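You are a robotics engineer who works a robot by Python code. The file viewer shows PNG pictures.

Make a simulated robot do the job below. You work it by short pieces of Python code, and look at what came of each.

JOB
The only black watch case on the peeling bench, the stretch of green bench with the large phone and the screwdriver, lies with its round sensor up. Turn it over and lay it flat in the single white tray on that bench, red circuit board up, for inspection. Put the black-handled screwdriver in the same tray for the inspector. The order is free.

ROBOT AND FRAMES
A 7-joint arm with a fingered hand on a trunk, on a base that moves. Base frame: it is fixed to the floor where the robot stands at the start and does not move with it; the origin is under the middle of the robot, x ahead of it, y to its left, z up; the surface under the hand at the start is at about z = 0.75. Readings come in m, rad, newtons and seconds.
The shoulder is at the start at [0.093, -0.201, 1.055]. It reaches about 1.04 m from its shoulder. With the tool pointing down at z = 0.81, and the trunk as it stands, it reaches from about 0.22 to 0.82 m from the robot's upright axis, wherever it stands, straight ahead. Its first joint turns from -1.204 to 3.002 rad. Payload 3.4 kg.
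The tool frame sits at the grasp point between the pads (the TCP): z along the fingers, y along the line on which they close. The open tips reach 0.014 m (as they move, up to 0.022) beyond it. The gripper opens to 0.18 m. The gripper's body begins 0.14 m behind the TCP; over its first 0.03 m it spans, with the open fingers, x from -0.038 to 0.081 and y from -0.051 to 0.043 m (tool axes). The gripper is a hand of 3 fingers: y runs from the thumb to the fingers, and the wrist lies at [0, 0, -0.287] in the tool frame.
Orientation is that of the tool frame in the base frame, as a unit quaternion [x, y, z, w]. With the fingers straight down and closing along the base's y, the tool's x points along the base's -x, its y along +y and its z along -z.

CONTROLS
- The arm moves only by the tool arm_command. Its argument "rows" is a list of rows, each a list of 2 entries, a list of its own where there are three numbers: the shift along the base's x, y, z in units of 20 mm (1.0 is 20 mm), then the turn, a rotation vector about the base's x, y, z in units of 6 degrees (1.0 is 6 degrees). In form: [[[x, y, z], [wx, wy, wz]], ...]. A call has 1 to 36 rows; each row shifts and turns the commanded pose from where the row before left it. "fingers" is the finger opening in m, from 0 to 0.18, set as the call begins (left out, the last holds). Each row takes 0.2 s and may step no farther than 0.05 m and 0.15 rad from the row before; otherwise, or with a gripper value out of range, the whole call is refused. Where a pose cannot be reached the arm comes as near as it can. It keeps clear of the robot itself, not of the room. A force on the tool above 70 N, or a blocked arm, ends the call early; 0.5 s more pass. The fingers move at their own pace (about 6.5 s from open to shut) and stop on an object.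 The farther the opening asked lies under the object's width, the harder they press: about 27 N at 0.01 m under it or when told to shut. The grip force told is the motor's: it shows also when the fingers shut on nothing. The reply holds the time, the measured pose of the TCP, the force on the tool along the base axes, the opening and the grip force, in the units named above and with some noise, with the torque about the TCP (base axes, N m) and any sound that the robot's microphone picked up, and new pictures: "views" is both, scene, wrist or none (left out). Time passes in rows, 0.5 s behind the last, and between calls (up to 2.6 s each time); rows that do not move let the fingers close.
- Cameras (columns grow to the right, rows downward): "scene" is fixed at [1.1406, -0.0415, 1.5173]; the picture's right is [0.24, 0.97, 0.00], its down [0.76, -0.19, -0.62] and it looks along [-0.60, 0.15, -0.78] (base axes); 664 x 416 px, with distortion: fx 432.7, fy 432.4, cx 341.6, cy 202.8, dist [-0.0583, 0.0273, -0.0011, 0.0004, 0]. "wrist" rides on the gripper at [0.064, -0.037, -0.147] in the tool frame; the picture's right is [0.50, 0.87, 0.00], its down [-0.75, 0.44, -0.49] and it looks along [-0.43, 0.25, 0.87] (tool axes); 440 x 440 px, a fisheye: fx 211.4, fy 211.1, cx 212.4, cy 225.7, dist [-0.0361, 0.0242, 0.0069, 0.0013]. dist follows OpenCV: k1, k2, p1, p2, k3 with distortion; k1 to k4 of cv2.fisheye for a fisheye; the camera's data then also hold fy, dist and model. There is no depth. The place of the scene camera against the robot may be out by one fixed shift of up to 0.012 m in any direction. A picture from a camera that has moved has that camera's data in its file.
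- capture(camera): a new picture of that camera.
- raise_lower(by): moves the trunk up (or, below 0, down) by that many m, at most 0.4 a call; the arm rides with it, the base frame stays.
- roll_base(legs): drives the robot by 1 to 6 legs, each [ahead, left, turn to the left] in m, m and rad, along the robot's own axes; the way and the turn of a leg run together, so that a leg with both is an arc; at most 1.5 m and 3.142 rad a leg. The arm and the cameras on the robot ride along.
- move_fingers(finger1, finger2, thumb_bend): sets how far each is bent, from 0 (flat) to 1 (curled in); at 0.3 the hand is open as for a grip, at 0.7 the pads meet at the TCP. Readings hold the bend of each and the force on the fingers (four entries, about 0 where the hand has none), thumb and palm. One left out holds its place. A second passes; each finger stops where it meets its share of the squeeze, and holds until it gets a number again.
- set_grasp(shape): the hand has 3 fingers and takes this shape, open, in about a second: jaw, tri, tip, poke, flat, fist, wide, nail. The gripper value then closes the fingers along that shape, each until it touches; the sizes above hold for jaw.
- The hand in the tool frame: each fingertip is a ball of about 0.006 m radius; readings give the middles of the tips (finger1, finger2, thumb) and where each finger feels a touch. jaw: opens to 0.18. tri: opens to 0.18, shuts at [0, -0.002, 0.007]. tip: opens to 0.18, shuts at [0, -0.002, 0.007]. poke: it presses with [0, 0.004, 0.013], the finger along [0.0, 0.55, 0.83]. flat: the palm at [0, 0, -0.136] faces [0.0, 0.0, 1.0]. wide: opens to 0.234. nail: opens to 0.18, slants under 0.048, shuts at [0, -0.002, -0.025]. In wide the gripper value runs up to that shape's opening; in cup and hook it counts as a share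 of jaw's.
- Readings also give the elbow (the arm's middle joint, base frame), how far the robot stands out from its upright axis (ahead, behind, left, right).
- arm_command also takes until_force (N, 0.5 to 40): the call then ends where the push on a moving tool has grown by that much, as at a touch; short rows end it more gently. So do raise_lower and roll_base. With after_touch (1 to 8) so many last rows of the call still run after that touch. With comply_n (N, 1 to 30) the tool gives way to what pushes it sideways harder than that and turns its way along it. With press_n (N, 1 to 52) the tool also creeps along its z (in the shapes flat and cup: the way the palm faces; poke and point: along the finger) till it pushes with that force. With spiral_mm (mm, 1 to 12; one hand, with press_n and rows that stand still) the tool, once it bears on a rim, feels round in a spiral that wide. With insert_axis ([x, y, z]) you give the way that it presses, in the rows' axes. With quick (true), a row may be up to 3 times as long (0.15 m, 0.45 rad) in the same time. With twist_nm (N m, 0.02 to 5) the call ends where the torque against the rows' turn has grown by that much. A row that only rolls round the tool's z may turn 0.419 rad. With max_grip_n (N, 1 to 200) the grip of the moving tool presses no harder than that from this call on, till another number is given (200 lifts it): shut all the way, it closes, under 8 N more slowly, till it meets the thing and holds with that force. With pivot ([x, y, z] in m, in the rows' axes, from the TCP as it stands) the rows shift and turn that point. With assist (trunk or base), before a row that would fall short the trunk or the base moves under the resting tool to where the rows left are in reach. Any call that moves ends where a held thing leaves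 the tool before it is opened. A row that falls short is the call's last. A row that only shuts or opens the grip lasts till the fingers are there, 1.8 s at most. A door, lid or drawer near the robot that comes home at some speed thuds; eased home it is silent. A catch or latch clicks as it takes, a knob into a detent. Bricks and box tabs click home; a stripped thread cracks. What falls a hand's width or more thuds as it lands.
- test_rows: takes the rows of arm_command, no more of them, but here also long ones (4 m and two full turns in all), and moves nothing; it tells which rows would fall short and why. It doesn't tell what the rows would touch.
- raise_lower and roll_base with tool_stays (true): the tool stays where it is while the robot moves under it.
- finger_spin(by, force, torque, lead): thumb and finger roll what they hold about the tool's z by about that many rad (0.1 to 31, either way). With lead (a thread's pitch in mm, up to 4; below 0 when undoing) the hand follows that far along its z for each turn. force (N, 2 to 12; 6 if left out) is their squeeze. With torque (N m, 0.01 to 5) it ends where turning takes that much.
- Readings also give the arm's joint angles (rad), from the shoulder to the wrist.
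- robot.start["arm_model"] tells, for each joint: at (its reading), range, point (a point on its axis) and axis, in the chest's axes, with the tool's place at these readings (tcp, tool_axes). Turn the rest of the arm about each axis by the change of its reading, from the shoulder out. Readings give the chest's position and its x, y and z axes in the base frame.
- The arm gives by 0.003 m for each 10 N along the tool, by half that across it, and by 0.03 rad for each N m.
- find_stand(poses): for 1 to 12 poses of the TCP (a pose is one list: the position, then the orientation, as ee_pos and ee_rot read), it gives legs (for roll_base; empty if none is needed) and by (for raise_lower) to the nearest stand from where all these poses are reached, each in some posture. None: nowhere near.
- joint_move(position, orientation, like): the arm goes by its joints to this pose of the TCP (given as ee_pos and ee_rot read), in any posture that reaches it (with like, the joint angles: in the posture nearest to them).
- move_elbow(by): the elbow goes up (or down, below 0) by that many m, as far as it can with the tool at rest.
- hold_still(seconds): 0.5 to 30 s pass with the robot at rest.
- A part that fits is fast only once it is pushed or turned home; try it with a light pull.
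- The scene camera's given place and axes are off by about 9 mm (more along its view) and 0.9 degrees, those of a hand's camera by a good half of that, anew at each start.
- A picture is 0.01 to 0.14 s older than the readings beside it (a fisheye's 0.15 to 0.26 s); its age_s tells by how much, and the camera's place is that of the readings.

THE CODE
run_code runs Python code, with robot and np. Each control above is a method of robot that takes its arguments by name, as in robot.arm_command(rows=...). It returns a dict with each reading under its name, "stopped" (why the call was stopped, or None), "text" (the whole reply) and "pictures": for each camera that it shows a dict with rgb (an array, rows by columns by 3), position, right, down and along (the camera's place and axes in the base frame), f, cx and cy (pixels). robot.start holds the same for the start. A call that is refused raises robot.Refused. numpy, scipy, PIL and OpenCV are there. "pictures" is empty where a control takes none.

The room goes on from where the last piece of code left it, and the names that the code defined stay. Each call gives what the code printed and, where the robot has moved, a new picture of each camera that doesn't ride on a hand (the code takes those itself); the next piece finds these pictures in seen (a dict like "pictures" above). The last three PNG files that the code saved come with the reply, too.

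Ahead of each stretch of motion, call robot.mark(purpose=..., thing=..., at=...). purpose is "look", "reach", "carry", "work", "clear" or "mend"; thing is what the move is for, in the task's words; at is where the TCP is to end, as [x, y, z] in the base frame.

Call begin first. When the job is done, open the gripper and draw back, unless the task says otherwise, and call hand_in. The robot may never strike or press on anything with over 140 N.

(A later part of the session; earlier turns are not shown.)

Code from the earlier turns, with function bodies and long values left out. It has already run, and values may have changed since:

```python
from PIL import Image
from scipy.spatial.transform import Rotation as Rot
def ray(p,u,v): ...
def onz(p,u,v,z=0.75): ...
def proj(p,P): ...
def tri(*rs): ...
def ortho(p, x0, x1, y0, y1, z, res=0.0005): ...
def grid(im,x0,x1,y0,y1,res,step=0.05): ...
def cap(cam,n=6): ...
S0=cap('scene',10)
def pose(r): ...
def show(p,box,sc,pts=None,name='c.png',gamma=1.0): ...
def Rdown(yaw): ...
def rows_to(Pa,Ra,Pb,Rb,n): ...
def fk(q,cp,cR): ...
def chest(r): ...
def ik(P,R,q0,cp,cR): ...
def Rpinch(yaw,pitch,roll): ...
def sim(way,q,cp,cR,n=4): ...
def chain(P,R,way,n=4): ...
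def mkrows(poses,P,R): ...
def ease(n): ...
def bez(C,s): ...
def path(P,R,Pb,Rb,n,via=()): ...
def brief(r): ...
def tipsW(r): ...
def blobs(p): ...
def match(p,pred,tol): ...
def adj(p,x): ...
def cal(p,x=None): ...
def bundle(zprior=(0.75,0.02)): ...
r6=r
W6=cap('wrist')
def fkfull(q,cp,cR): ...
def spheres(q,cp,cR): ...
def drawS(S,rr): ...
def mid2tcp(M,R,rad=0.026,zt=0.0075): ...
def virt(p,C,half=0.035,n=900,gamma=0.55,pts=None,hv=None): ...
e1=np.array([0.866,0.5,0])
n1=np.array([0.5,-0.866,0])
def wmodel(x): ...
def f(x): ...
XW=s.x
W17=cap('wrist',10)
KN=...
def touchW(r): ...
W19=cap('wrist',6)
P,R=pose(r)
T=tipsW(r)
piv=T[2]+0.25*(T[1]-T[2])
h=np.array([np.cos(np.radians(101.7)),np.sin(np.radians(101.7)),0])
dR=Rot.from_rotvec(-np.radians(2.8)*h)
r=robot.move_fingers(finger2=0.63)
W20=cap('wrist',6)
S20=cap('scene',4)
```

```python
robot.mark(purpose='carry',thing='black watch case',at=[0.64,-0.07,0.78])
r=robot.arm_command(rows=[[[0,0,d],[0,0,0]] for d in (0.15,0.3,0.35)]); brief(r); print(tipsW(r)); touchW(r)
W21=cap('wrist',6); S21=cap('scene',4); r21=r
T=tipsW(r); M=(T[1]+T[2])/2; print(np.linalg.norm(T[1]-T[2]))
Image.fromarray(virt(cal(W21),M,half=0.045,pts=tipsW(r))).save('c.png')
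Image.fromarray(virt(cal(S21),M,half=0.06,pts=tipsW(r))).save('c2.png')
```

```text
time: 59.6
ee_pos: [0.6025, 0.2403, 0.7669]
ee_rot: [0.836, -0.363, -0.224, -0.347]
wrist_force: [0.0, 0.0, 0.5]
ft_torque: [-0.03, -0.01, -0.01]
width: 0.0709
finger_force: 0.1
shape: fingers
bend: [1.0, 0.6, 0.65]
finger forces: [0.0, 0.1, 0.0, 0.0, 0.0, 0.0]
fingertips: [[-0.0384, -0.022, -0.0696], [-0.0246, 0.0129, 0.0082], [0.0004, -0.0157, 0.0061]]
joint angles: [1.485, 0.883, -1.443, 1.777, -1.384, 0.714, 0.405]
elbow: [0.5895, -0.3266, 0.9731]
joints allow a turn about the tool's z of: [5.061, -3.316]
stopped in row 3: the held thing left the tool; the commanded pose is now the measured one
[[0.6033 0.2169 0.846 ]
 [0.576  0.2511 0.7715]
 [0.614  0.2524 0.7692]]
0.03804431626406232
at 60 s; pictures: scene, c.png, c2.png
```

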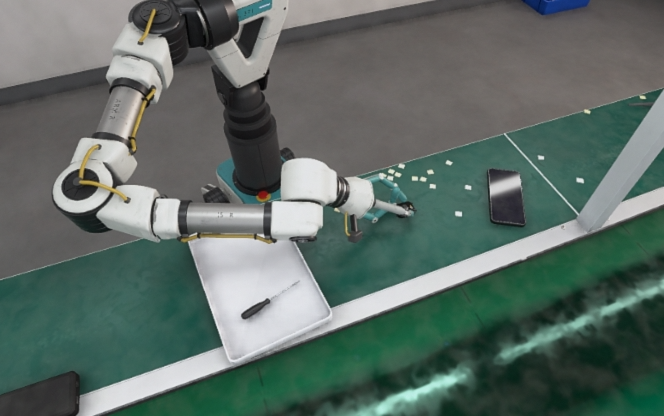

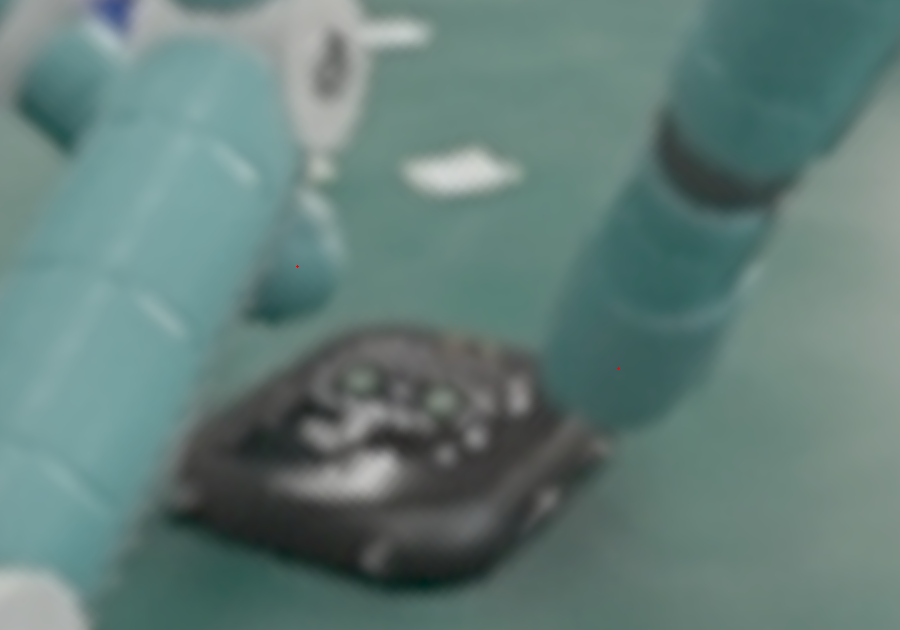

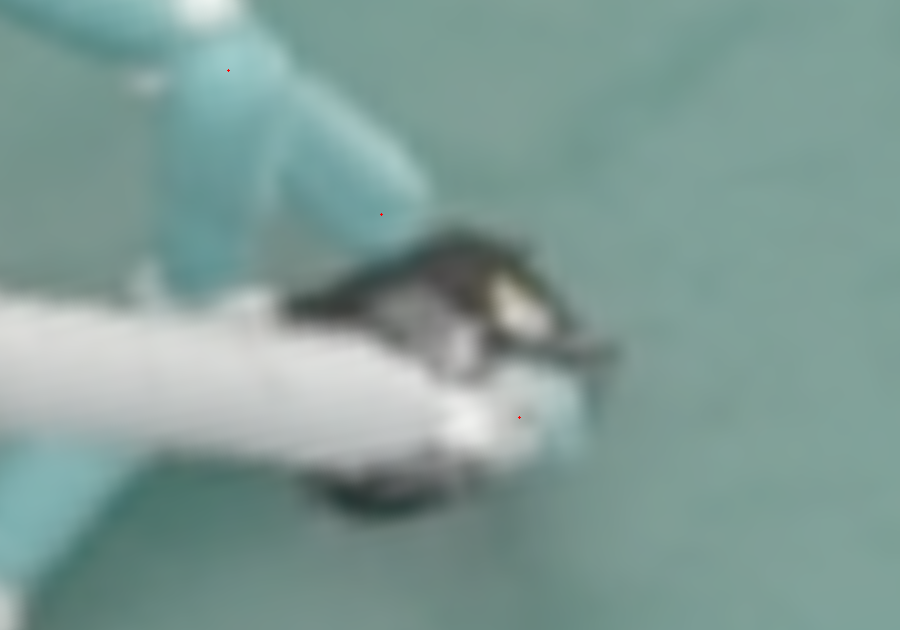

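```python
W21=cap('wrist',10); S21=cap('scene',6)
C=[0.594,0.2535,0.756]
a=virt(cal(W17),C,half=0.032,gamma=0.5,n=800,hv=0.018); b=virt(cal(W21),C,half=0.032,gamma=0.5,n=800,hv=0.018)
Image.fromarray(np.vstack([a,b])).save('c.png')
ims=[grid((255*(ortho(cal(p),0.56,0.64,0.215,0.295,0.754,0.00015)/255.)**0.6).astype(np.uint8),0.56,0.64,0.215,0.295,0.00015,0.02) for p in (S0,S21)]
Image.fromarray(np.hstack(ims)).save('o2.png')
```

```text
at 60 s; pictures: c.png, o2.png
```

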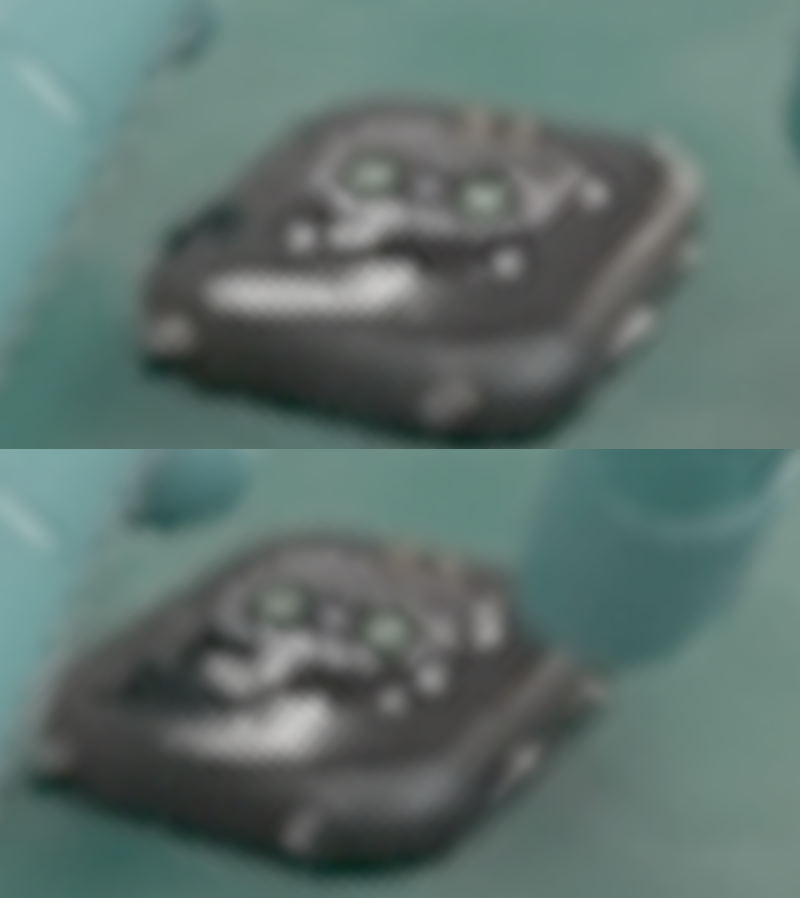

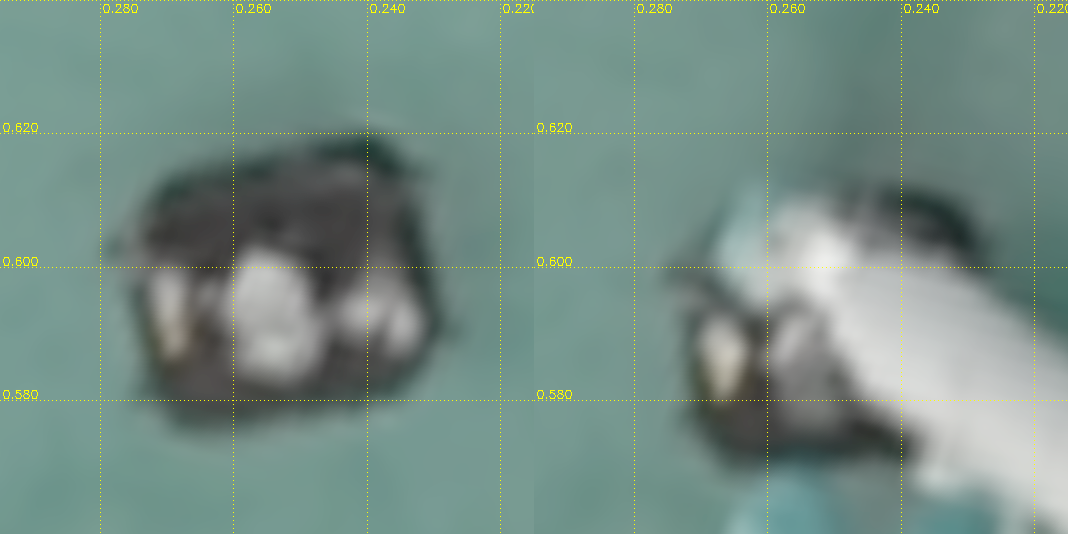

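```python
def vray(p,C,u,v,half=0.032,n=800,hv=0.018):
    o=p['position']; f=np.array(C)-o; f/=np.linalg.norm(f); rt=np.cross(f,[0,0,1]); rt/=np.linalg.norm(rt); dn=np.cross(f,rt); m=int(n*hv/half)
    X=np.array(C)+(u/n*2-1)*half*rt+(v/m*2-1)*hv*dn; d=X-o; return o,d/np.linalg.norm(d)
def vz(p,C,u,v,z,**k):
    o,d=vray(p,C,u,v,**k); return o+d*(z-o[2])/d[2]
fa=[(375,176),(486,198),(170,331),(448,402),(478,122),(524,130),(635,325),(690,255)]
fb=[(281,155),(388,180),(50,307),(303,385),(405,108),(450,118),(522,312),(593,245)]
fz=[0.7605,0.7605,0.7545,0.7545,0.759,0.759,0.754,0.754]
A=np.array([vz(cal(W17),C,*f,z) for f,z in zip(fa,fz)]); B=np.array([vz(cal(W21),C,*f,z) for f,z in zip(fb,fz)])
print(np.c_[A,B])
za=(A[:,0]+1j*A[:,1]); zb=(B[:,0]+1j*B[:,1]); rot=np.vdot(za-za.mean(),zb-zb.mean()); rot/=abs(rot)
print(np.degrees(np.angle(rot)),'LED centre old',A[:2].mean(0),'new',B[:2].mean(0),'pin yaw',[np.degrees(np.angle(z[3]-z[2]))+90 for z in(za,zb)],'long yaw',[np.degrees(np.angle(z[4]+z[5]-z[2]-z[3])) for z in(za,zb)])
print((0.5975+0.2533j-za.mean())*rot+zb.mean())
robot.mark(purpose='mend',thing='black watch case',at=[0.592,0.238,0.752])
r=robot.move_fingers(finger2=0.592,thumb_bend=0.592); brief(r); print(tipsW(r))
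```

```text
[[0.5926 0.252  0.7605 0.5841 0.2509 0.7605]
 [0.6019 0.254  0.7605 0.5938 0.2521 0.7605]
 [0.5889 0.2316 0.7545 0.5783 0.2294 0.7545]
 [0.6114 0.2358 0.7545 0.601  0.2312 0.7545]
 [0.5914 0.268  0.759  0.5852 0.267  0.759 ]
 [0.5954 0.269  0.759  0.5895 0.2674 0.759 ]
 [0.6158 0.2538 0.754  0.6078 0.2499 0.754 ]
 [0.6134 0.2662 0.754  0.6066 0.2626 0.754 ]]
-6.670851328055492 LED centre old [0.5973 0.253  0.7605] new [0.589  0.2515 0.7605] pin yaw [np.float64(100.50892928799622), np.float64(94.40934501107334)] long yaw [np.float64(100.97652742353033), np.float64(93.52521383659185)]
(0.5893916847645303+0.2512505969497614j)
time: 60.7
ee_pos: [0.6025, 0.2404, 0.767]
ee_rot: [0.836, -0.363, -0.224, -0.347]
wrist_force: [0.6, -0.3, 0.4]
mean force: [0.25, -0.15, 0.33]
ft_torque: [0.0, 0.01, 0.01]
width: 0.0708
finger_force: 0.0
shape: fingers
bend: [1.0, 0.59, 0.59]
finger forces: [0.0, 0.0, 0.1, 0.0, 0.0, 0.0]
fingertips: [[-0.0384, -0.022, -0.0696], [-0.0275, 0.0162, 0.0068], [0.0001, -0.0297, 0.0074]]
joint angles: [1.485, 0.883, -1.443, 1.777, -1.384, 0.714, 0.405]
elbow: [0.5895, -0.3266, 0.9731]
[[0.6033 0.217  0.8461]
 [0.5718 0.2498 0.773 ]
 [0.6243 0.2606 0.7744]]
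at 61 s; pictures: scene
```

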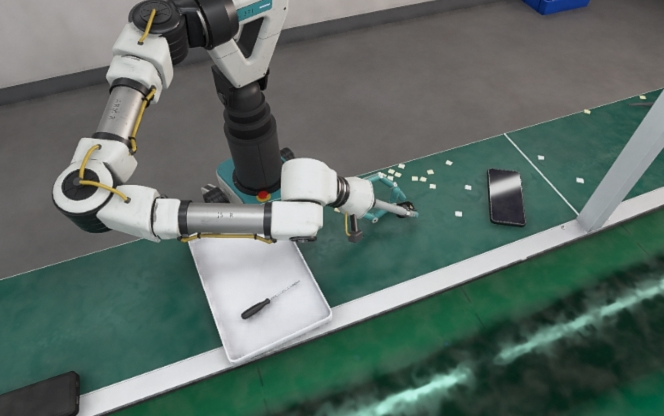

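```python
P,R=pose(r)
yw=94.5; h=np.array([np.cos(np.radians(yw)),np.sin(np.radians(yw)),0])
Rk=Rot.from_rotvec(-np.radians(1.0)*h)*Rpinch(yw,41,0)
mt=np.mean(r['fingertips'][1:],0); Pk=np.array([0.590,0.2518,0.759])-Rk.apply(mt)
rows=mkrows(path(P,R,Pk,Rk,7,via=[Pk+[0,0,0.016],Pk+[0,0,0.014]]),P,R)+[[[0,0,-0.035],[0,0,0]]]*9
r=robot.arm_command(rows=rows,until_force=2.0,max_grip_n=8); brief(r); print(Pk,tipsW(r)); touchW(r)
W22=cap('wrist',6); r22=r
Image.fromarray(virt(cal(W22),[0.590,0.251,0.758],half=0.045,pts=tipsW(r))).save('c.png')
```

```text
time: 63.9
ee_pos: [0.5908, 0.2371, 0.7508]
ee_rot: [0.806, -0.419, -0.216, -0.357]
wrist_force: [0.5, 0.8, 2.1]
ft_torque: [0.05, 0.03, -0.02]
width: 0.0719
finger_force: 1.1
shape: fingers
bend: [1.0, 0.59, 0.59]
finger forces: [0.1, 2.4, 0.0, 0.0, 0.0, 0.1]
fingertips: [[-0.0384, -0.022, -0.0696], [-0.0283, 0.0158, 0.0072], [-0.0001, -0.0316, 0.0081]]
touch: [-, [-0.0253, 0.0188, 0.0144], -]
joint angles: [1.487, 0.908, -1.485, 1.864, -1.576, 0.625, 0.693]
elbow: [0.5861, -0.335, 0.9745]
joints allow a turn about the tool's z of: [2.269, -3.665]
stopped in row 14: the force on the tool changed by as much as was asked; the commanded pose now lies on the row's line, as far along as the tool got
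[0.5923 0.2366 0.7522] [[0.5912 0.2131 0.8297]
 [0.5616 0.2511 0.7582]
 [0.6166 0.2557 0.7581]]
 touch 1 [0.5604 0.2538 0.7504] from tip mm [-1.2  2.7 -7.8]
at 64 s; pictures: scene, c.png
```

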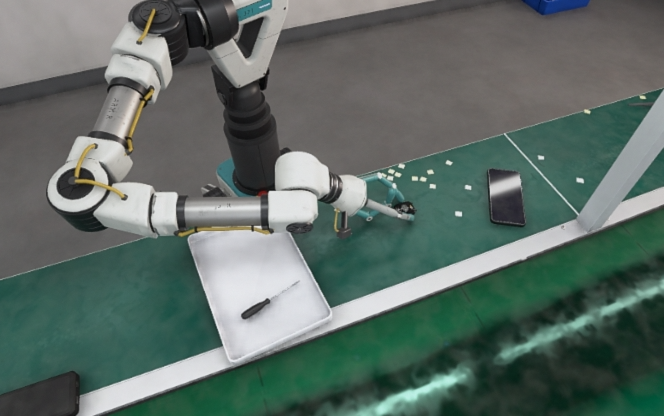

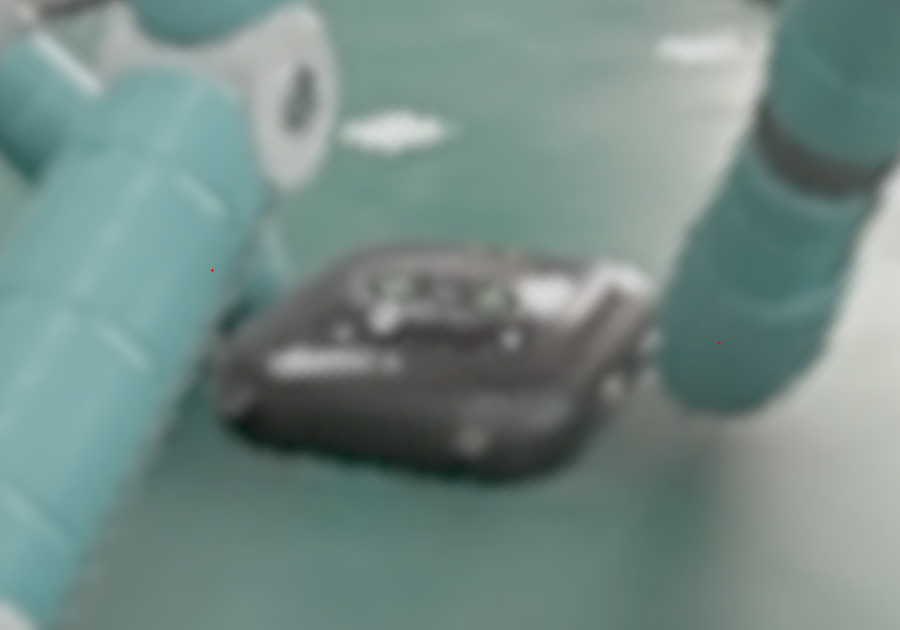

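```python
P,R=pose(r); cp,cR=chest(r); q=np.array(r['joint angles'])
e2=np.array([-0.866,0.5,0]); n2=np.array([0.5,0.866,0])
# shut knuckle, from the picture with shut fingers (finger 1 is of the same build)
P6,R6=pose(r6); o,d=ray(cal(W6),596/2,435/2); o=R6.inv().apply(o-P6); d=R6.inv().apply(d); X=o+d*(0.007-o@n1)/(d@n1)-0.007*n1; print('shut knuckle',X@e1,X[2])
K2=(X@e1)*e2+[0,0,X[2]]
F2=0.0075*e2+[0,0,0.0072]; TH=np.array([0,-0.0428,0.0072]); MT=(F2+TH)/2
pv=(TH-F2); off=np.degrees(np.arctan2(-0.866,0.5)-np.arctan2(pv[1],pv[0])); print('roll',off,np.linalg.norm(pv))
parts={'f2':F2,'th':TH,'f2corner':F2+[0.003,0.0035,0.0069],'f2corner_b':F2+[-0.0015,-0.0043,0.0069],'kn1':KN,'tip1':np.array([-0.0384,-0.022,-0.0696]),'kn2':K2,'cam':np.array([0.081,-0.032,-0.14])}
for a in (30,32,34):
    Rk=Rpinch(94.5,a,off); Pk=np.array([0.590,0.251,0.756])-Rk.apply(MT)
    qq=sim([('pick',Pk,Rk)],q,cp,cR)
    print(a,{k:round(float((Pk+Rk.apply(v))[2]-0.75)*1000,1) for k,v in parts.items()},[round(float(c[2]-rad),3) for c,rad in spheres(qq,cp,cR)])
Rk=Rpinch(94.5,31,off); Pk=np.array([0.590,0.251,0.756])-Rk.apply(MT)
for b in (24,28,32):
    Rb=Rpinch(100,b,off+180); Pb=np.array([0.635,-0.06,0.763])-Rb.apply(MT)
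    print(b,{k:round(float((Pb+Rb.apply(v))[2]-0.755)*1000,1) for k,v in parts.items()})
for sg in (1,-1):
  for py in (103,90,75):
    Rb=Rpinch(py,27,off+180); Pb=np.array([0.635,-0.06,0.765])-Rb.apply(MT)
    way=[(Pk,Rk),([0.60,0.2,0.81],Rpinch(94,30,off+sg*40)),([0.62,0.05,0.82],Rpinch((94+py)/2,28,off+sg*130)),(Pb,Rb)]
    print(sg,py,robot.test_rows(rows=chain(P,R,way,6))['text'].split('\n')[0])
```

```text
shut knuckle 0.0515063808910204 -0.0641952598501051
roll 22.05767713473241 0.04700093110779827
pick     [ 1.32  0.96 -1.44  1.89 -1.41  0.4   0.82] err 0.000 elbow [ 0.57 -0.36  0.94] wrist [ 0.59 -0.01  0.9 ]
30 {'f2': 6.0, 'th': 6.0, 'f2corner': -0.4, 'f2corner_b': 4.4, 'kn1': 7.0, 'tip1': 74.8, 'kn2': 71.8, 'cam': 8.8} [0.851, 0.849, 0.842, 0.8, 0.838, 0.878, 0.821]
pick     [ 1.36  0.96 -1.46  1.89 -1.46  0.44  0.9 ] err 0.000 elbow [ 0.57 -0.36  0.95] wrist [ 0.59 -0.    0.91]
32 {'f2': 6.0, 'th': 6.0, 'f2corner': -0.6, 'f2corner_b': 4.1, 'kn1': 9.8, 'tip1': 76.5, 'kn2': 73.3, 'cam': 14.7} [0.858, 0.859, 0.854, 0.814, 0.847, 0.889, 0.828]
pick     [ 1.39  0.95 -1.47  1.89 -1.5   0.48  0.97] err 0.000 elbow [ 0.57 -0.35  0.95] wrist [0.59 0.   0.92]
34 {'f2': 6.0, 'th': 6.0, 'f2corner': -0.7, 'f2corner_b': 3.9, 'kn1': 12.6, 'tip1': 78.1, 'kn2': 74.7, 'cam': 20.6} [0.865, 0.867, 0.864, 0.826, 0.856, 0.9, 0.835]
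24 {'f2': 8.0, 'th': 8.0, 'f2corner': 8.3, 'f2corner_b': 3.3, 'kn1': 72.8, 'tip1': 7.1, 'kn2': 5.3, 'cam': 142.5}
28 {'f2': 8.0, 'th': 8.0, 'f2corner': 7.8, 'f2corner_b': 2.9, 'kn1': 76.0, 'tip1': 13.0, 'kn2': 10.9, 'cam': 149.3}
32 {'f2': 8.0, 'th': 8.0, 'f2corner': 7.3, 'f2corner_b': 2.6, 'kn1': 78.9, 'tip1': 18.9, 'kn2': 16.4, 'cam': 155.3}
1 103 every row is in reach
1 90 every row is in reach
1 75 every row is in reach
-1 103 every row is in reach
-1 90 every row is in reach
-1 75 every row is in reach
at 64 s; pictures: scene
```

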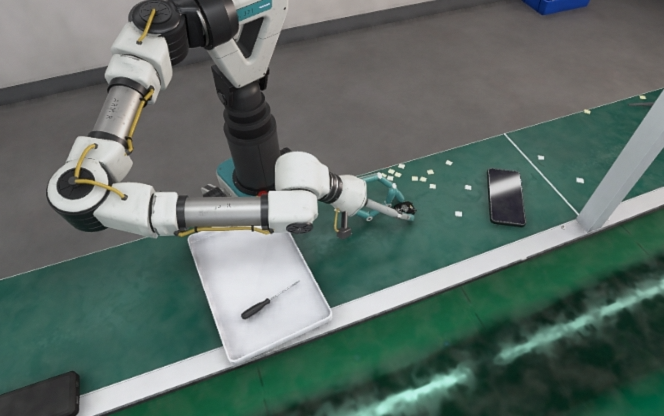

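```python
Rk=Rpinch(94.5,33,off); ph=np.array([np.sin(np.radians(94.5)),-np.cos(np.radians(94.5)),0])
Pk=np.array([0.590,0.251,0.7595])-0.0018*ph-Rk.apply(MT)
robot.mark(purpose='mend',thing='black watch case',at=[float(x) for x in Pk])
r=robot.move_fingers(thumb_bend=0.522); print(r['fingertips'],r['finger forces'])
P,R=pose(r); pp=path(P,R,Pk,Rk,7,via=[(P+Pk)/2+[0,0,0.002]])
for p_,r_ in pp: print((p_+r_.apply(np.array(r['fingertips'])[1:])).ravel(),(p_+r_.apply(KN))[2])
assert min((p_+r_.apply(r['fingertips'][2])-[0.590,0.251,0])@ph for p_,r_ in pp)>0.0225
r=robot.arm_command(rows=mkrows(pp,P,R)); print(r['stopped'],r['finger forces'],r['wrist_force'],tipsW(r))
r=robot.move_fingers(finger2=0.692); brief(r); print(Pk,tipsW(r)); touchW(r)
W23=cap('wrist',6); r23=r
Image.fromarray(virt(cal(W23),[0.590,0.251,0.758],half=0.05,pts=tipsW(r))).save('c.png')
show(cal(W23),(0,0,440,440),2,tipsW(r),'w.png')
```

```text
[[-0.0384, -0.022, -0.0696], [-0.0283, 0.0158, 0.0072], [0.0001, -0.046, 0.0083]] [0.1, 1.0, 0.1, 0.0, 0.0, 0.1]
[0.5606 0.2502 0.7593 0.6279 0.2592 0.7628] 0.7641718668442896
[0.5585 0.2517 0.7625 0.6262 0.2584 0.7629] 0.7644599882037658
[0.5561 0.2535 0.7662 0.6239 0.2574 0.7626] 0.7647062428204837
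[0.5537 0.2552 0.7698 0.6213 0.2564 0.762 ] 0.7648426809382206
[0.5516 0.2568 0.7728 0.6185 0.2554 0.761 ] 0.7648609514985061
[0.55   0.258  0.775  0.6162 0.2545 0.7599] 0.7648028405579265
[0.549  0.2587 0.7762 0.6147 0.2541 0.7592] 0.7647379592601268
None [0.0, 0.0, 0.0, 0.0, 0.0, 0.0] [-0.2, -0.4, -0.1] [[0.5901 0.207  0.8308]
 [0.55   0.2585 0.7752]
 [0.6153 0.255  0.7589]]
time: 68.9
ee_pos: [0.571, 0.2411, 0.7582]
ee_rot: [0.686, -0.552, -0.326, -0.345]
wrist_force: [0.4, 0.7, 0.3]
mean force: [0.03, 0.13, 0.04]
ft_torque: [-0.01, 0.01, 0.0]
width: 0.0751
finger_force: 0.1
shape: fingers
bend: [1.0, 0.67, 0.52]
finger forces: [0.1, 0.0, 0.0, 0.0, 0.0, 0.2]
fingertips: [[-0.0384, -0.022, -0.0696], [-0.011, 0.0062, 0.0081], [0.0001, -0.046, 0.0083]]
joint angles: [1.396, 0.944, -1.461, 1.911, -1.527, 0.48, 1.002]
elbow: [0.5769, -0.3525, 0.9559]
[0.5701 0.2401 0.7585] [[0.5904 0.2069 0.8307]
 [0.5624 0.2527 0.7621]
 [0.6156 0.255  0.7588]]
at 69 s; pictures: scene, c.png, w.png
```

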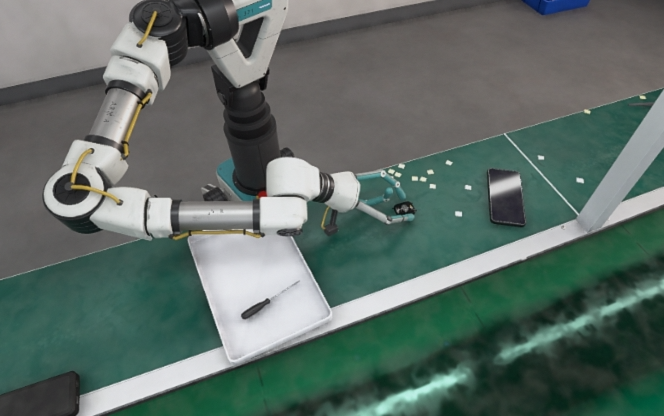

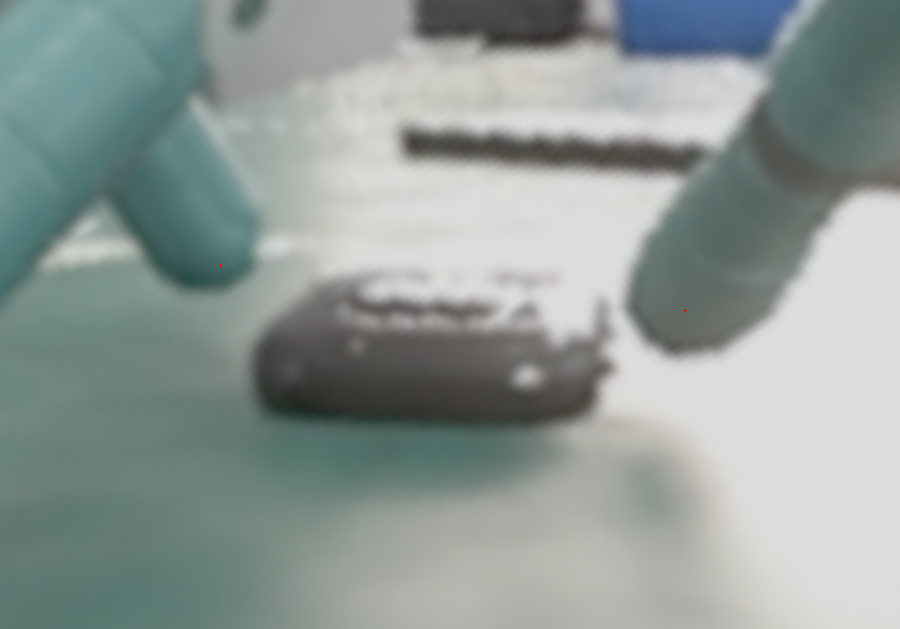

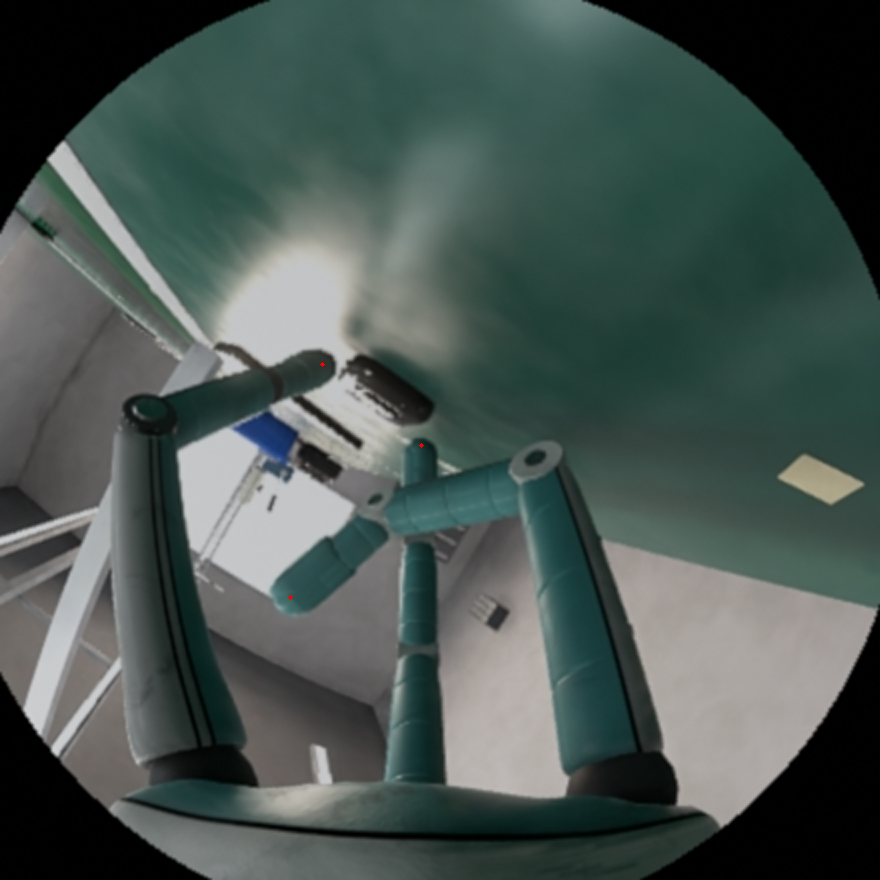

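```python
rows=[[[-0.015,-0.02,-0.04],[0,0,0]]]*2+[[[0,0,-0.035],[0,0,0]]]*7
r=robot.arm_command(rows=rows,until_force=2.2); brief(r); print(tipsW(r)); touchW(r)
W24=cap('wrist',6); r24=r
Image.fromarray(virt(cal(W24),[0.590,0.251,0.758],half=0.05,pts=tipsW(r),gamma=0.7)).save('c.png')
```

```text
time: 71.3
ee_pos: [0.5716, 0.2409, 0.7549]
ee_rot: [0.685, -0.551, -0.325, -0.348]
wrist_force: [0.4, 0.6, 1.8]
ft_torque: [0.06, -0.11, 0.01]
width: 0.0754
finger_force: 1.7
shape: fingers
bend: [1.0, 0.69, 0.53]
finger forces: [0.0, 0.2, 0.0, 0.1, 2.5, 0.0]
fingertips: [[-0.0384, -0.022, -0.0696], [-0.0078, 0.0051, 0.007], [0.0001, -0.046, 0.0083]]
touch: [-, -, [0.0044, -0.0491, 0.0149]]
joint angles: [1.388, 0.946, -1.461, 1.909, -1.531, 0.473, 0.995]
elbow: [0.5732, -0.3532, 0.9543]
joints allow a turn about the tool's z of: [5.585, -3.84]
stopped in row 9: the force on the tool changed by as much as was asked; the commanded pose now lies on the row's line, as far along as the tool got
[[0.5905 0.2064 0.8274]
 [0.5647 0.2501 0.7569]
 [0.6163 0.2547 0.7557]]
 touch 2 [0.6197 0.2584 0.7489] from tip mm [ 3.4  3.7 -6.8]
at 71 s; pictures: scene, c.png
```

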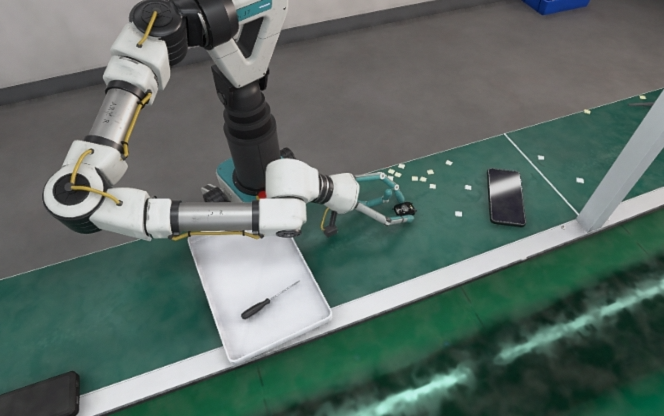

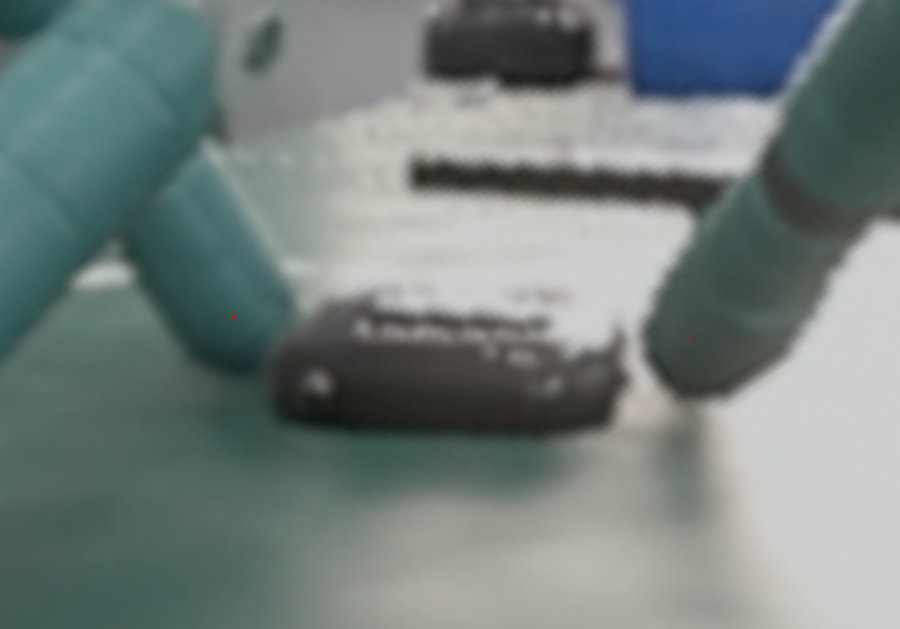

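```python
r=robot.move_fingers(finger2=0.70,thumb_bend=0.558); brief(r); print(tipsW(r)); touchW(r)
W25=cap('wrist',6); r25=r
Image.fromarray(virt(cal(W25),[0.590,0.251,0.758],half=0.05,pts=tipsW(r),gamma=0.7)).save('c.png')
```

```text
time: 73.0
ee_pos: [0.5707, 0.2401, 0.756]
ee_rot: [0.685, -0.551, -0.326, -0.347]
wrist_force: [1.2, 0.4, 4.0]
mean force: [0.39, -0.62, 3.3]
ft_torque: [0.02, -0.09, -0.04]
width: 0.0743
finger_force: 5.3
shape: fingers
bend: [1.0, 0.7, 0.54]
finger forces: [0.0, 5.3, 0.0, 0.0, 6.3, 0.0]
fingertips: [[-0.0384, -0.022, -0.0696], [-0.0062, 0.0036, 0.0071], [0.0003, -0.0435, 0.0083]]
touch: [-, [-0.0047, 0.0012, 0.0092], [0.0008, -0.0407, 0.0097]]
joint angles: [1.388, 0.946, -1.461, 1.911, -1.531, 0.473, 0.997]
elbow: [0.5743, -0.3531, 0.9533]
[[0.5899 0.2056 0.8284]
 [0.5656 0.2488 0.7568]
 [0.6129 0.2535 0.7563]]
 touch 1 [0.5681 0.2501 0.7547] from tip mm [ 2.5  1.3 -2.1]
 touch 2 [0.6102 0.2539 0.7548] from tip mm [-2.7  0.5 -1.5]
at 73 s; pictures: scene, c.png
```

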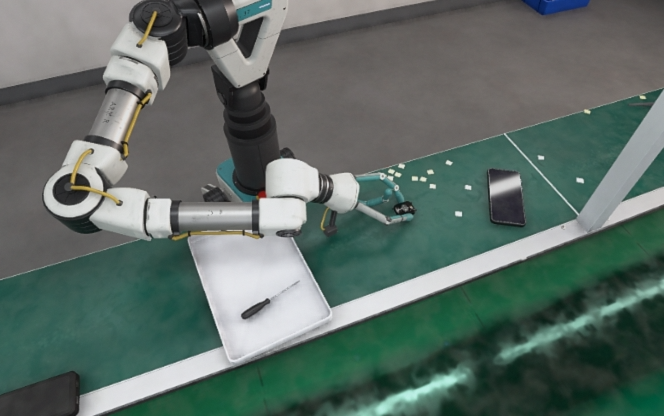

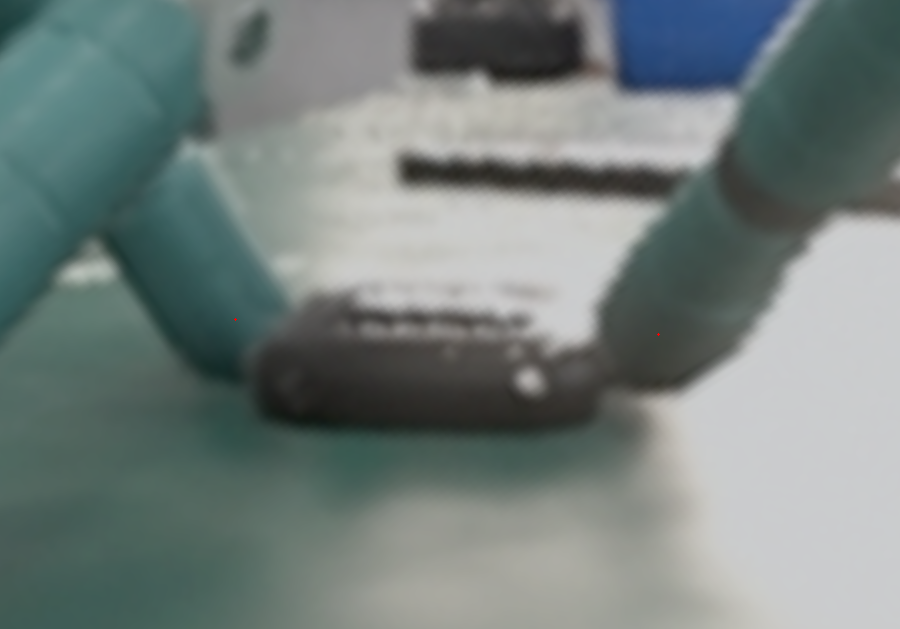

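```python
robot.mark(purpose='carry',thing='black watch case',at=[0.65,-0.07,0.78])
r=robot.arm_command(rows=[[[0,0,d],[0,0,0]] for d in (0.1,0.2,0.3)]); brief(r); print(tipsW(r)); touchW(r)
W26=cap('wrist',6); S26=cap('scene',4); r26=r
T=tipsW(r); M=(T[1]+T[2])/2; print(np.linalg.norm(T[1]-T[2]))
Image.fromarray(virt(cal(W26),M,half=0.05,pts=tipsW(r),gamma=0.7)).save('c.png')
Image.fromarray(virt(cal(S26),M,half=0.06,pts=tipsW(r))).save('c2.png')
```

```text
time: 74.2
ee_pos: [0.5689, 0.2386, 0.7685]
ee_rot: [0.685, -0.552, -0.326, -0.346]
wrist_force: [-0.6, 0.2, 0.0]
ft_torque: [-0.02, 0.03, 0.04]
width: 0.0737
finger_force: 4.7
shape: fingers
bend: [1.0, 0.7, 0.55]
finger forces: [0.0, 4.6, 0.0, 0.0, 4.7, 0.1]
fingertips: [[-0.0384, -0.022, -0.0696], [-0.0062, 0.0036, 0.0071], [-0.0007, -0.0414, 0.0076]]
touch: [-, [-0.005, 0.0, 0.007], [0.0001, -0.0378, 0.0083]]
joint angles: [1.407, 0.951, -1.452, 1.925, -1.531, 0.494, 1.021]
elbow: [0.575, -0.3547, 0.9589]
joints allow a turn about the tool's z of: [4.538, -4.014]
[[0.5882 0.2043 0.841 ]
 [0.5638 0.2473 0.7693]
 [0.6089 0.2516 0.7696]]
 touch 1 [0.5676 0.2471 0.7688] from tip mm [ 3.8 -0.2 -0.5]
 touch 2 [0.6055 0.2512 0.7682] from tip mm [-3.4 -0.4 -1.5]
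0.04533762234612663
at 74 s; pictures: scene, c.png, c2.png
```

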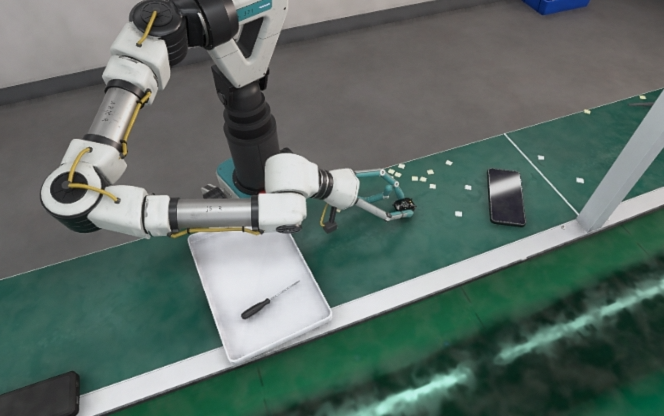

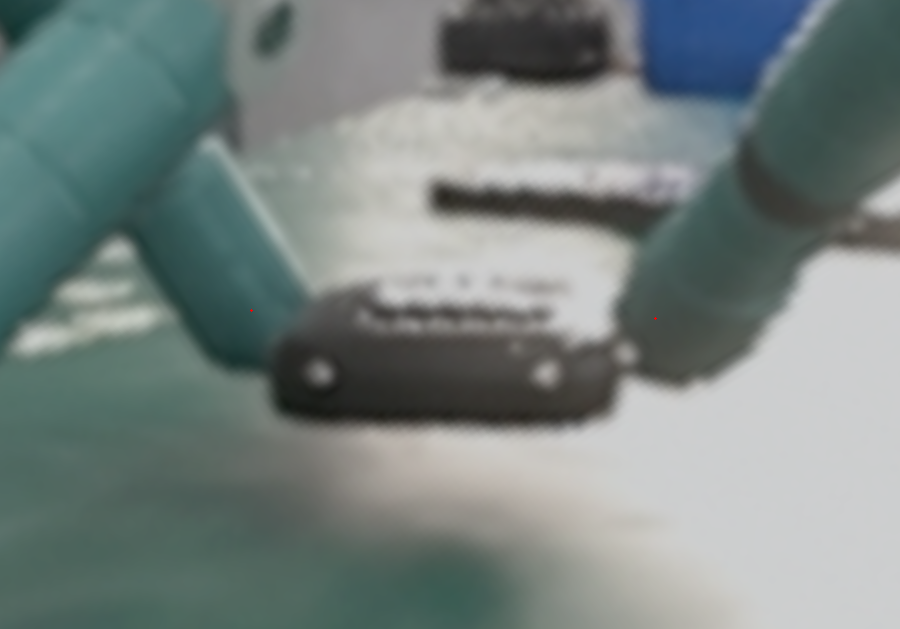

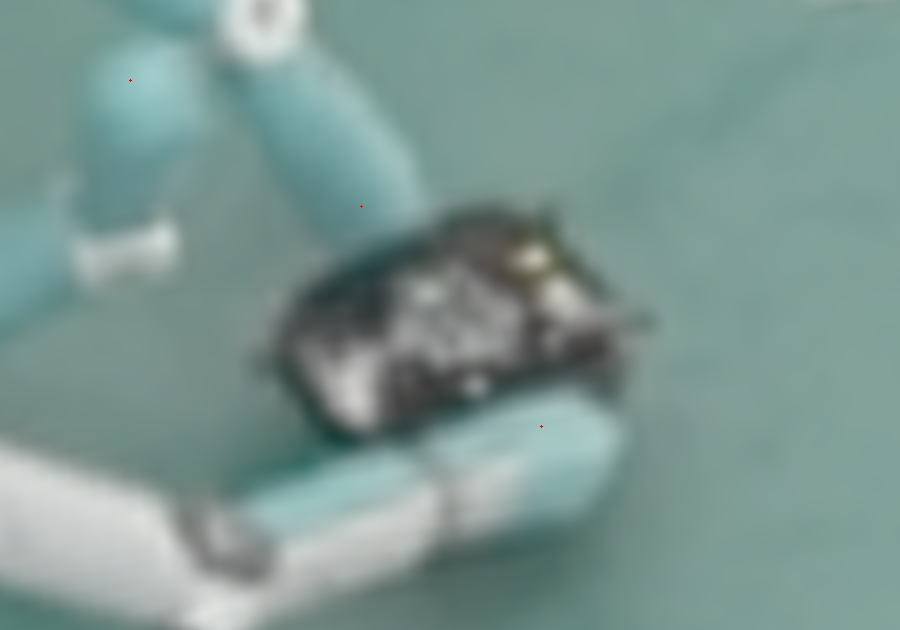

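```python
P,R=pose(r); cp,cR=chest(r); q=np.array(r['joint angles'])
ft=np.array(r['fingertips']); MT=(ft[1]+ft[2])/2; M0=P+R.apply(MT)
hand={'f2':(ft[1],0.008),'th':(ft[2],0.008),'kn1':(KN,0.009),'tip1':(ft[0],0.008),'kn2':(K2,0.009),'knT':(np.array([0,-0.07,-0.075]),0.01),'dT':(np.array([0,-0.057,-0.028]),0.009),
 'cam':(np.array([0.068,-0.039,-0.155]),0.025),'body':(np.array([0,0,-0.15]),0.048),'watch':(MT,0.025)}
tc=np.array([0.6845,-0.091]); tu=np.array([0.973,0.233]); tv=np.array([-0.233,0.973])
def ground(X,rad):
    a=abs((X[:2]-tc)@tu); b=abs((X[:2]-tc)@tv)
    if a>0.15+rad or b>0.10+rad: return 0.75
    if a<0.135-rad and b<0.085-rad and (X[:2]-tc)@tu<0.04-rad: return 0.755
    return 0.772
def carry(sg,py,b,Mb,n=26,zs=(0.83,0.83)):
    t=np.arange(1,n+1)/n; v=np.minimum(1,np.minimum((np.arange(n)+0.7)/3.5,(n-np.arange(n)-0.3)/3.5)); s=np.cumsum(v)/v.sum()
    E=R*Rpinch(94.5,33,off).inv(); out=[]
    for si,sp in zip(s,ease(n)):
        Ri=Rot.from_rotvec(E.as_rotvec()*(1-si))*Rpinch(94.5+(py-94.5)*si,33+(b-33)*si,off+sg*180*si)
        Mi=bez([M0,[M0[0]+0.005,M0[1]-0.04,zs[0]],[Mb[0]-0.005,Mb[1]+0.04,zs[1]],Mb],sp)
        out.append((Mi-Ri.apply(MT),Ri))
    return out
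for sg in(1,-1):
  for py in (103,90):
    pp=carry(sg,py,26,[0.635,-0.06,0.786])
    cl={k:round(1000*float(min((p+r_.apply(v))[2]-rad-ground(p+r_.apply(v),rad) for p,r_ in pp[2:]))) for k,(v,rad) in hand.items()}
    qq=q.copy(); ac=[]; em=0
    for p,r_ in pp[1::2]:
        qq,e=ik(p,r_,qq,cp,cR); em=max(em,e); ac.append([c[2]-rad-ground(c,rad*0.7) for c,rad in spheres(qq,cp,cR)])
    rows=mkrows(pp,P,R)
    print(sg,py,cl,'\n  arm',np.round(np.min(ac,0)*1000),np.round(qq,2),round(em,3),'maxturn',max(np.linalg.norm(x[1]) for x in rows)*np.radians(6),robot.test_rows(rows=rows)['text'].split('\n')[0])
```

```text
1 103 {'f2': 23, 'th': 14, 'kn1': 32, 'tip1': 25, 'kn2': 22, 'knT': 31, 'dT': 20, 'cam': 32, 'body': 40, 'watch': 4} 
  arm [120. 127. 120.  49. 101. 144.  96.] [ 1.25  1.55 -1.5   1.76 -0.35  0.95  2.7 ] 0.0 maxturn 0.13432152294362176 every row is in reach
1 90 {'f2': 23, 'th': 14, 'kn1': 32, 'tip1': 25, 'kn2': 22, 'knT': 31, 'dT': 20, 'cam': 32, 'body': 40, 'watch': 4} 
  arm [121. 128. 124.  50. 101. 144.  96.] [ 1.18  1.68 -1.53  1.97 -0.21  0.66  2.64] 0.001 maxturn 0.1389725449497443 every row is in reach
-1 103 {'f2': 14, 'th': 23, 'kn1': 22, 'tip1': 25, 'kn2': 22, 'knT': 54, 'dT': 36, 'cam': 42, 'body': 40, 'watch': 4} 
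  arm [-42.  -5.  39.  49.  98. 146.  82.] [ 0.27  0.82  0.24  1.64 -1.23  1.56 -3.  ] 0.006 maxturn 0.1408933454683256 every row is in reach
-1 90 {'f2': 14, 'th': 23, 'kn1': 22, 'tip1': 25, 'kn2': 22, 'knT': 54, 'dT': 36, 'cam': 42, 'body': 40, 'watch': 4} 
  arm [119. 125. 104.  55.  98. 153.  82.] [ 2.56  1.87 -2.57  1.98 -0.86  0.83 -3.  ] 0.353 maxturn 0.13580098480842767 every row is in reach
at 74 s; pictures: scene
```

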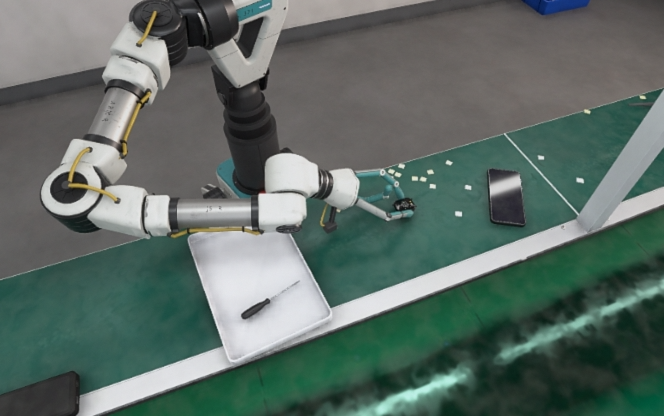

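```python
pp=carry(1,101,25,[0.635,-0.06,0.786],n=25,zs=(0.825,0.843))
rows=mkrows(pp,P,R); print(max(np.linalg.norm(x[1]) for x in rows)*np.radians(6))
robot.mark(purpose='carry',thing='black watch case',at=[float(x) for x in pp[-1][0]])
r=robot.arm_command(rows=rows); brief(r); print(tipsW(r)); touchW(r)
W27=cap('wrist',6); S27=cap('scene',4); r27=r
T=tipsW(r); M=(T[1]+T[2])/2; print(M,np.linalg.norm(T[1]-T[2]))
Image.fromarray(virt(cal(W27),M,half=0.05,pts=tipsW(r),gamma=0.7)).save('c.png')
Image.fromarray(virt(cal(S27),M,half=0.08,pts=tipsW(r),gamma=0.8)).save('c2.png')
show(cal(W27),(0,0,440,440),2,None,'w.png')
```

```text
0.14122186802449083
time: 80.4
ee_pos: [0.6558, -0.0597, 0.7927]
ee_rot: [0.492, 0.686, 0.369, -0.389]
wrist_force: [0.0, 0.8, -0.2]
ft_torque: [-0.02, -0.05, -0.02]
width: 0.0737
finger_force: 4.2
shape: fingers
bend: [1.0, 0.7, 0.55]
finger forces: [0.0, 4.7, 0.0, 0.0, 4.7, 0.0]
fingertips: [[-0.0384, -0.022, -0.0696], [-0.0062, 0.0036, 0.0071], [-0.0007, -0.0414, 0.0076]]
touch: [-, [-0.0049, -0.0004, 0.007], [0.0003, -0.0378, 0.0086]]
joint angles: [1.122, 1.573, -1.396, 1.803, -0.318, 0.899, 2.686]
elbow: [0.4359, -0.5243, 1.0438]
joints allow a turn about the tool's z of: [0.175, -5.585]
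[[ 0.6547 -0.1418  0.7851]
 [ 0.6594 -0.0549  0.7846]
 [ 0.6148 -0.0633  0.7837]]
 touch 1 [ 0.6553 -0.0555  0.7853] from tip mm [-4.1 -0.6  0.7]
 touch 2 [ 0.6179 -0.0611  0.7846] from tip mm [3.1 2.2 0.9]
[ 0.6371 -0.0591  0.7841] 0.04533762234612655
at 80 s; pictures: scene, c.png, c2.png, w.png
```

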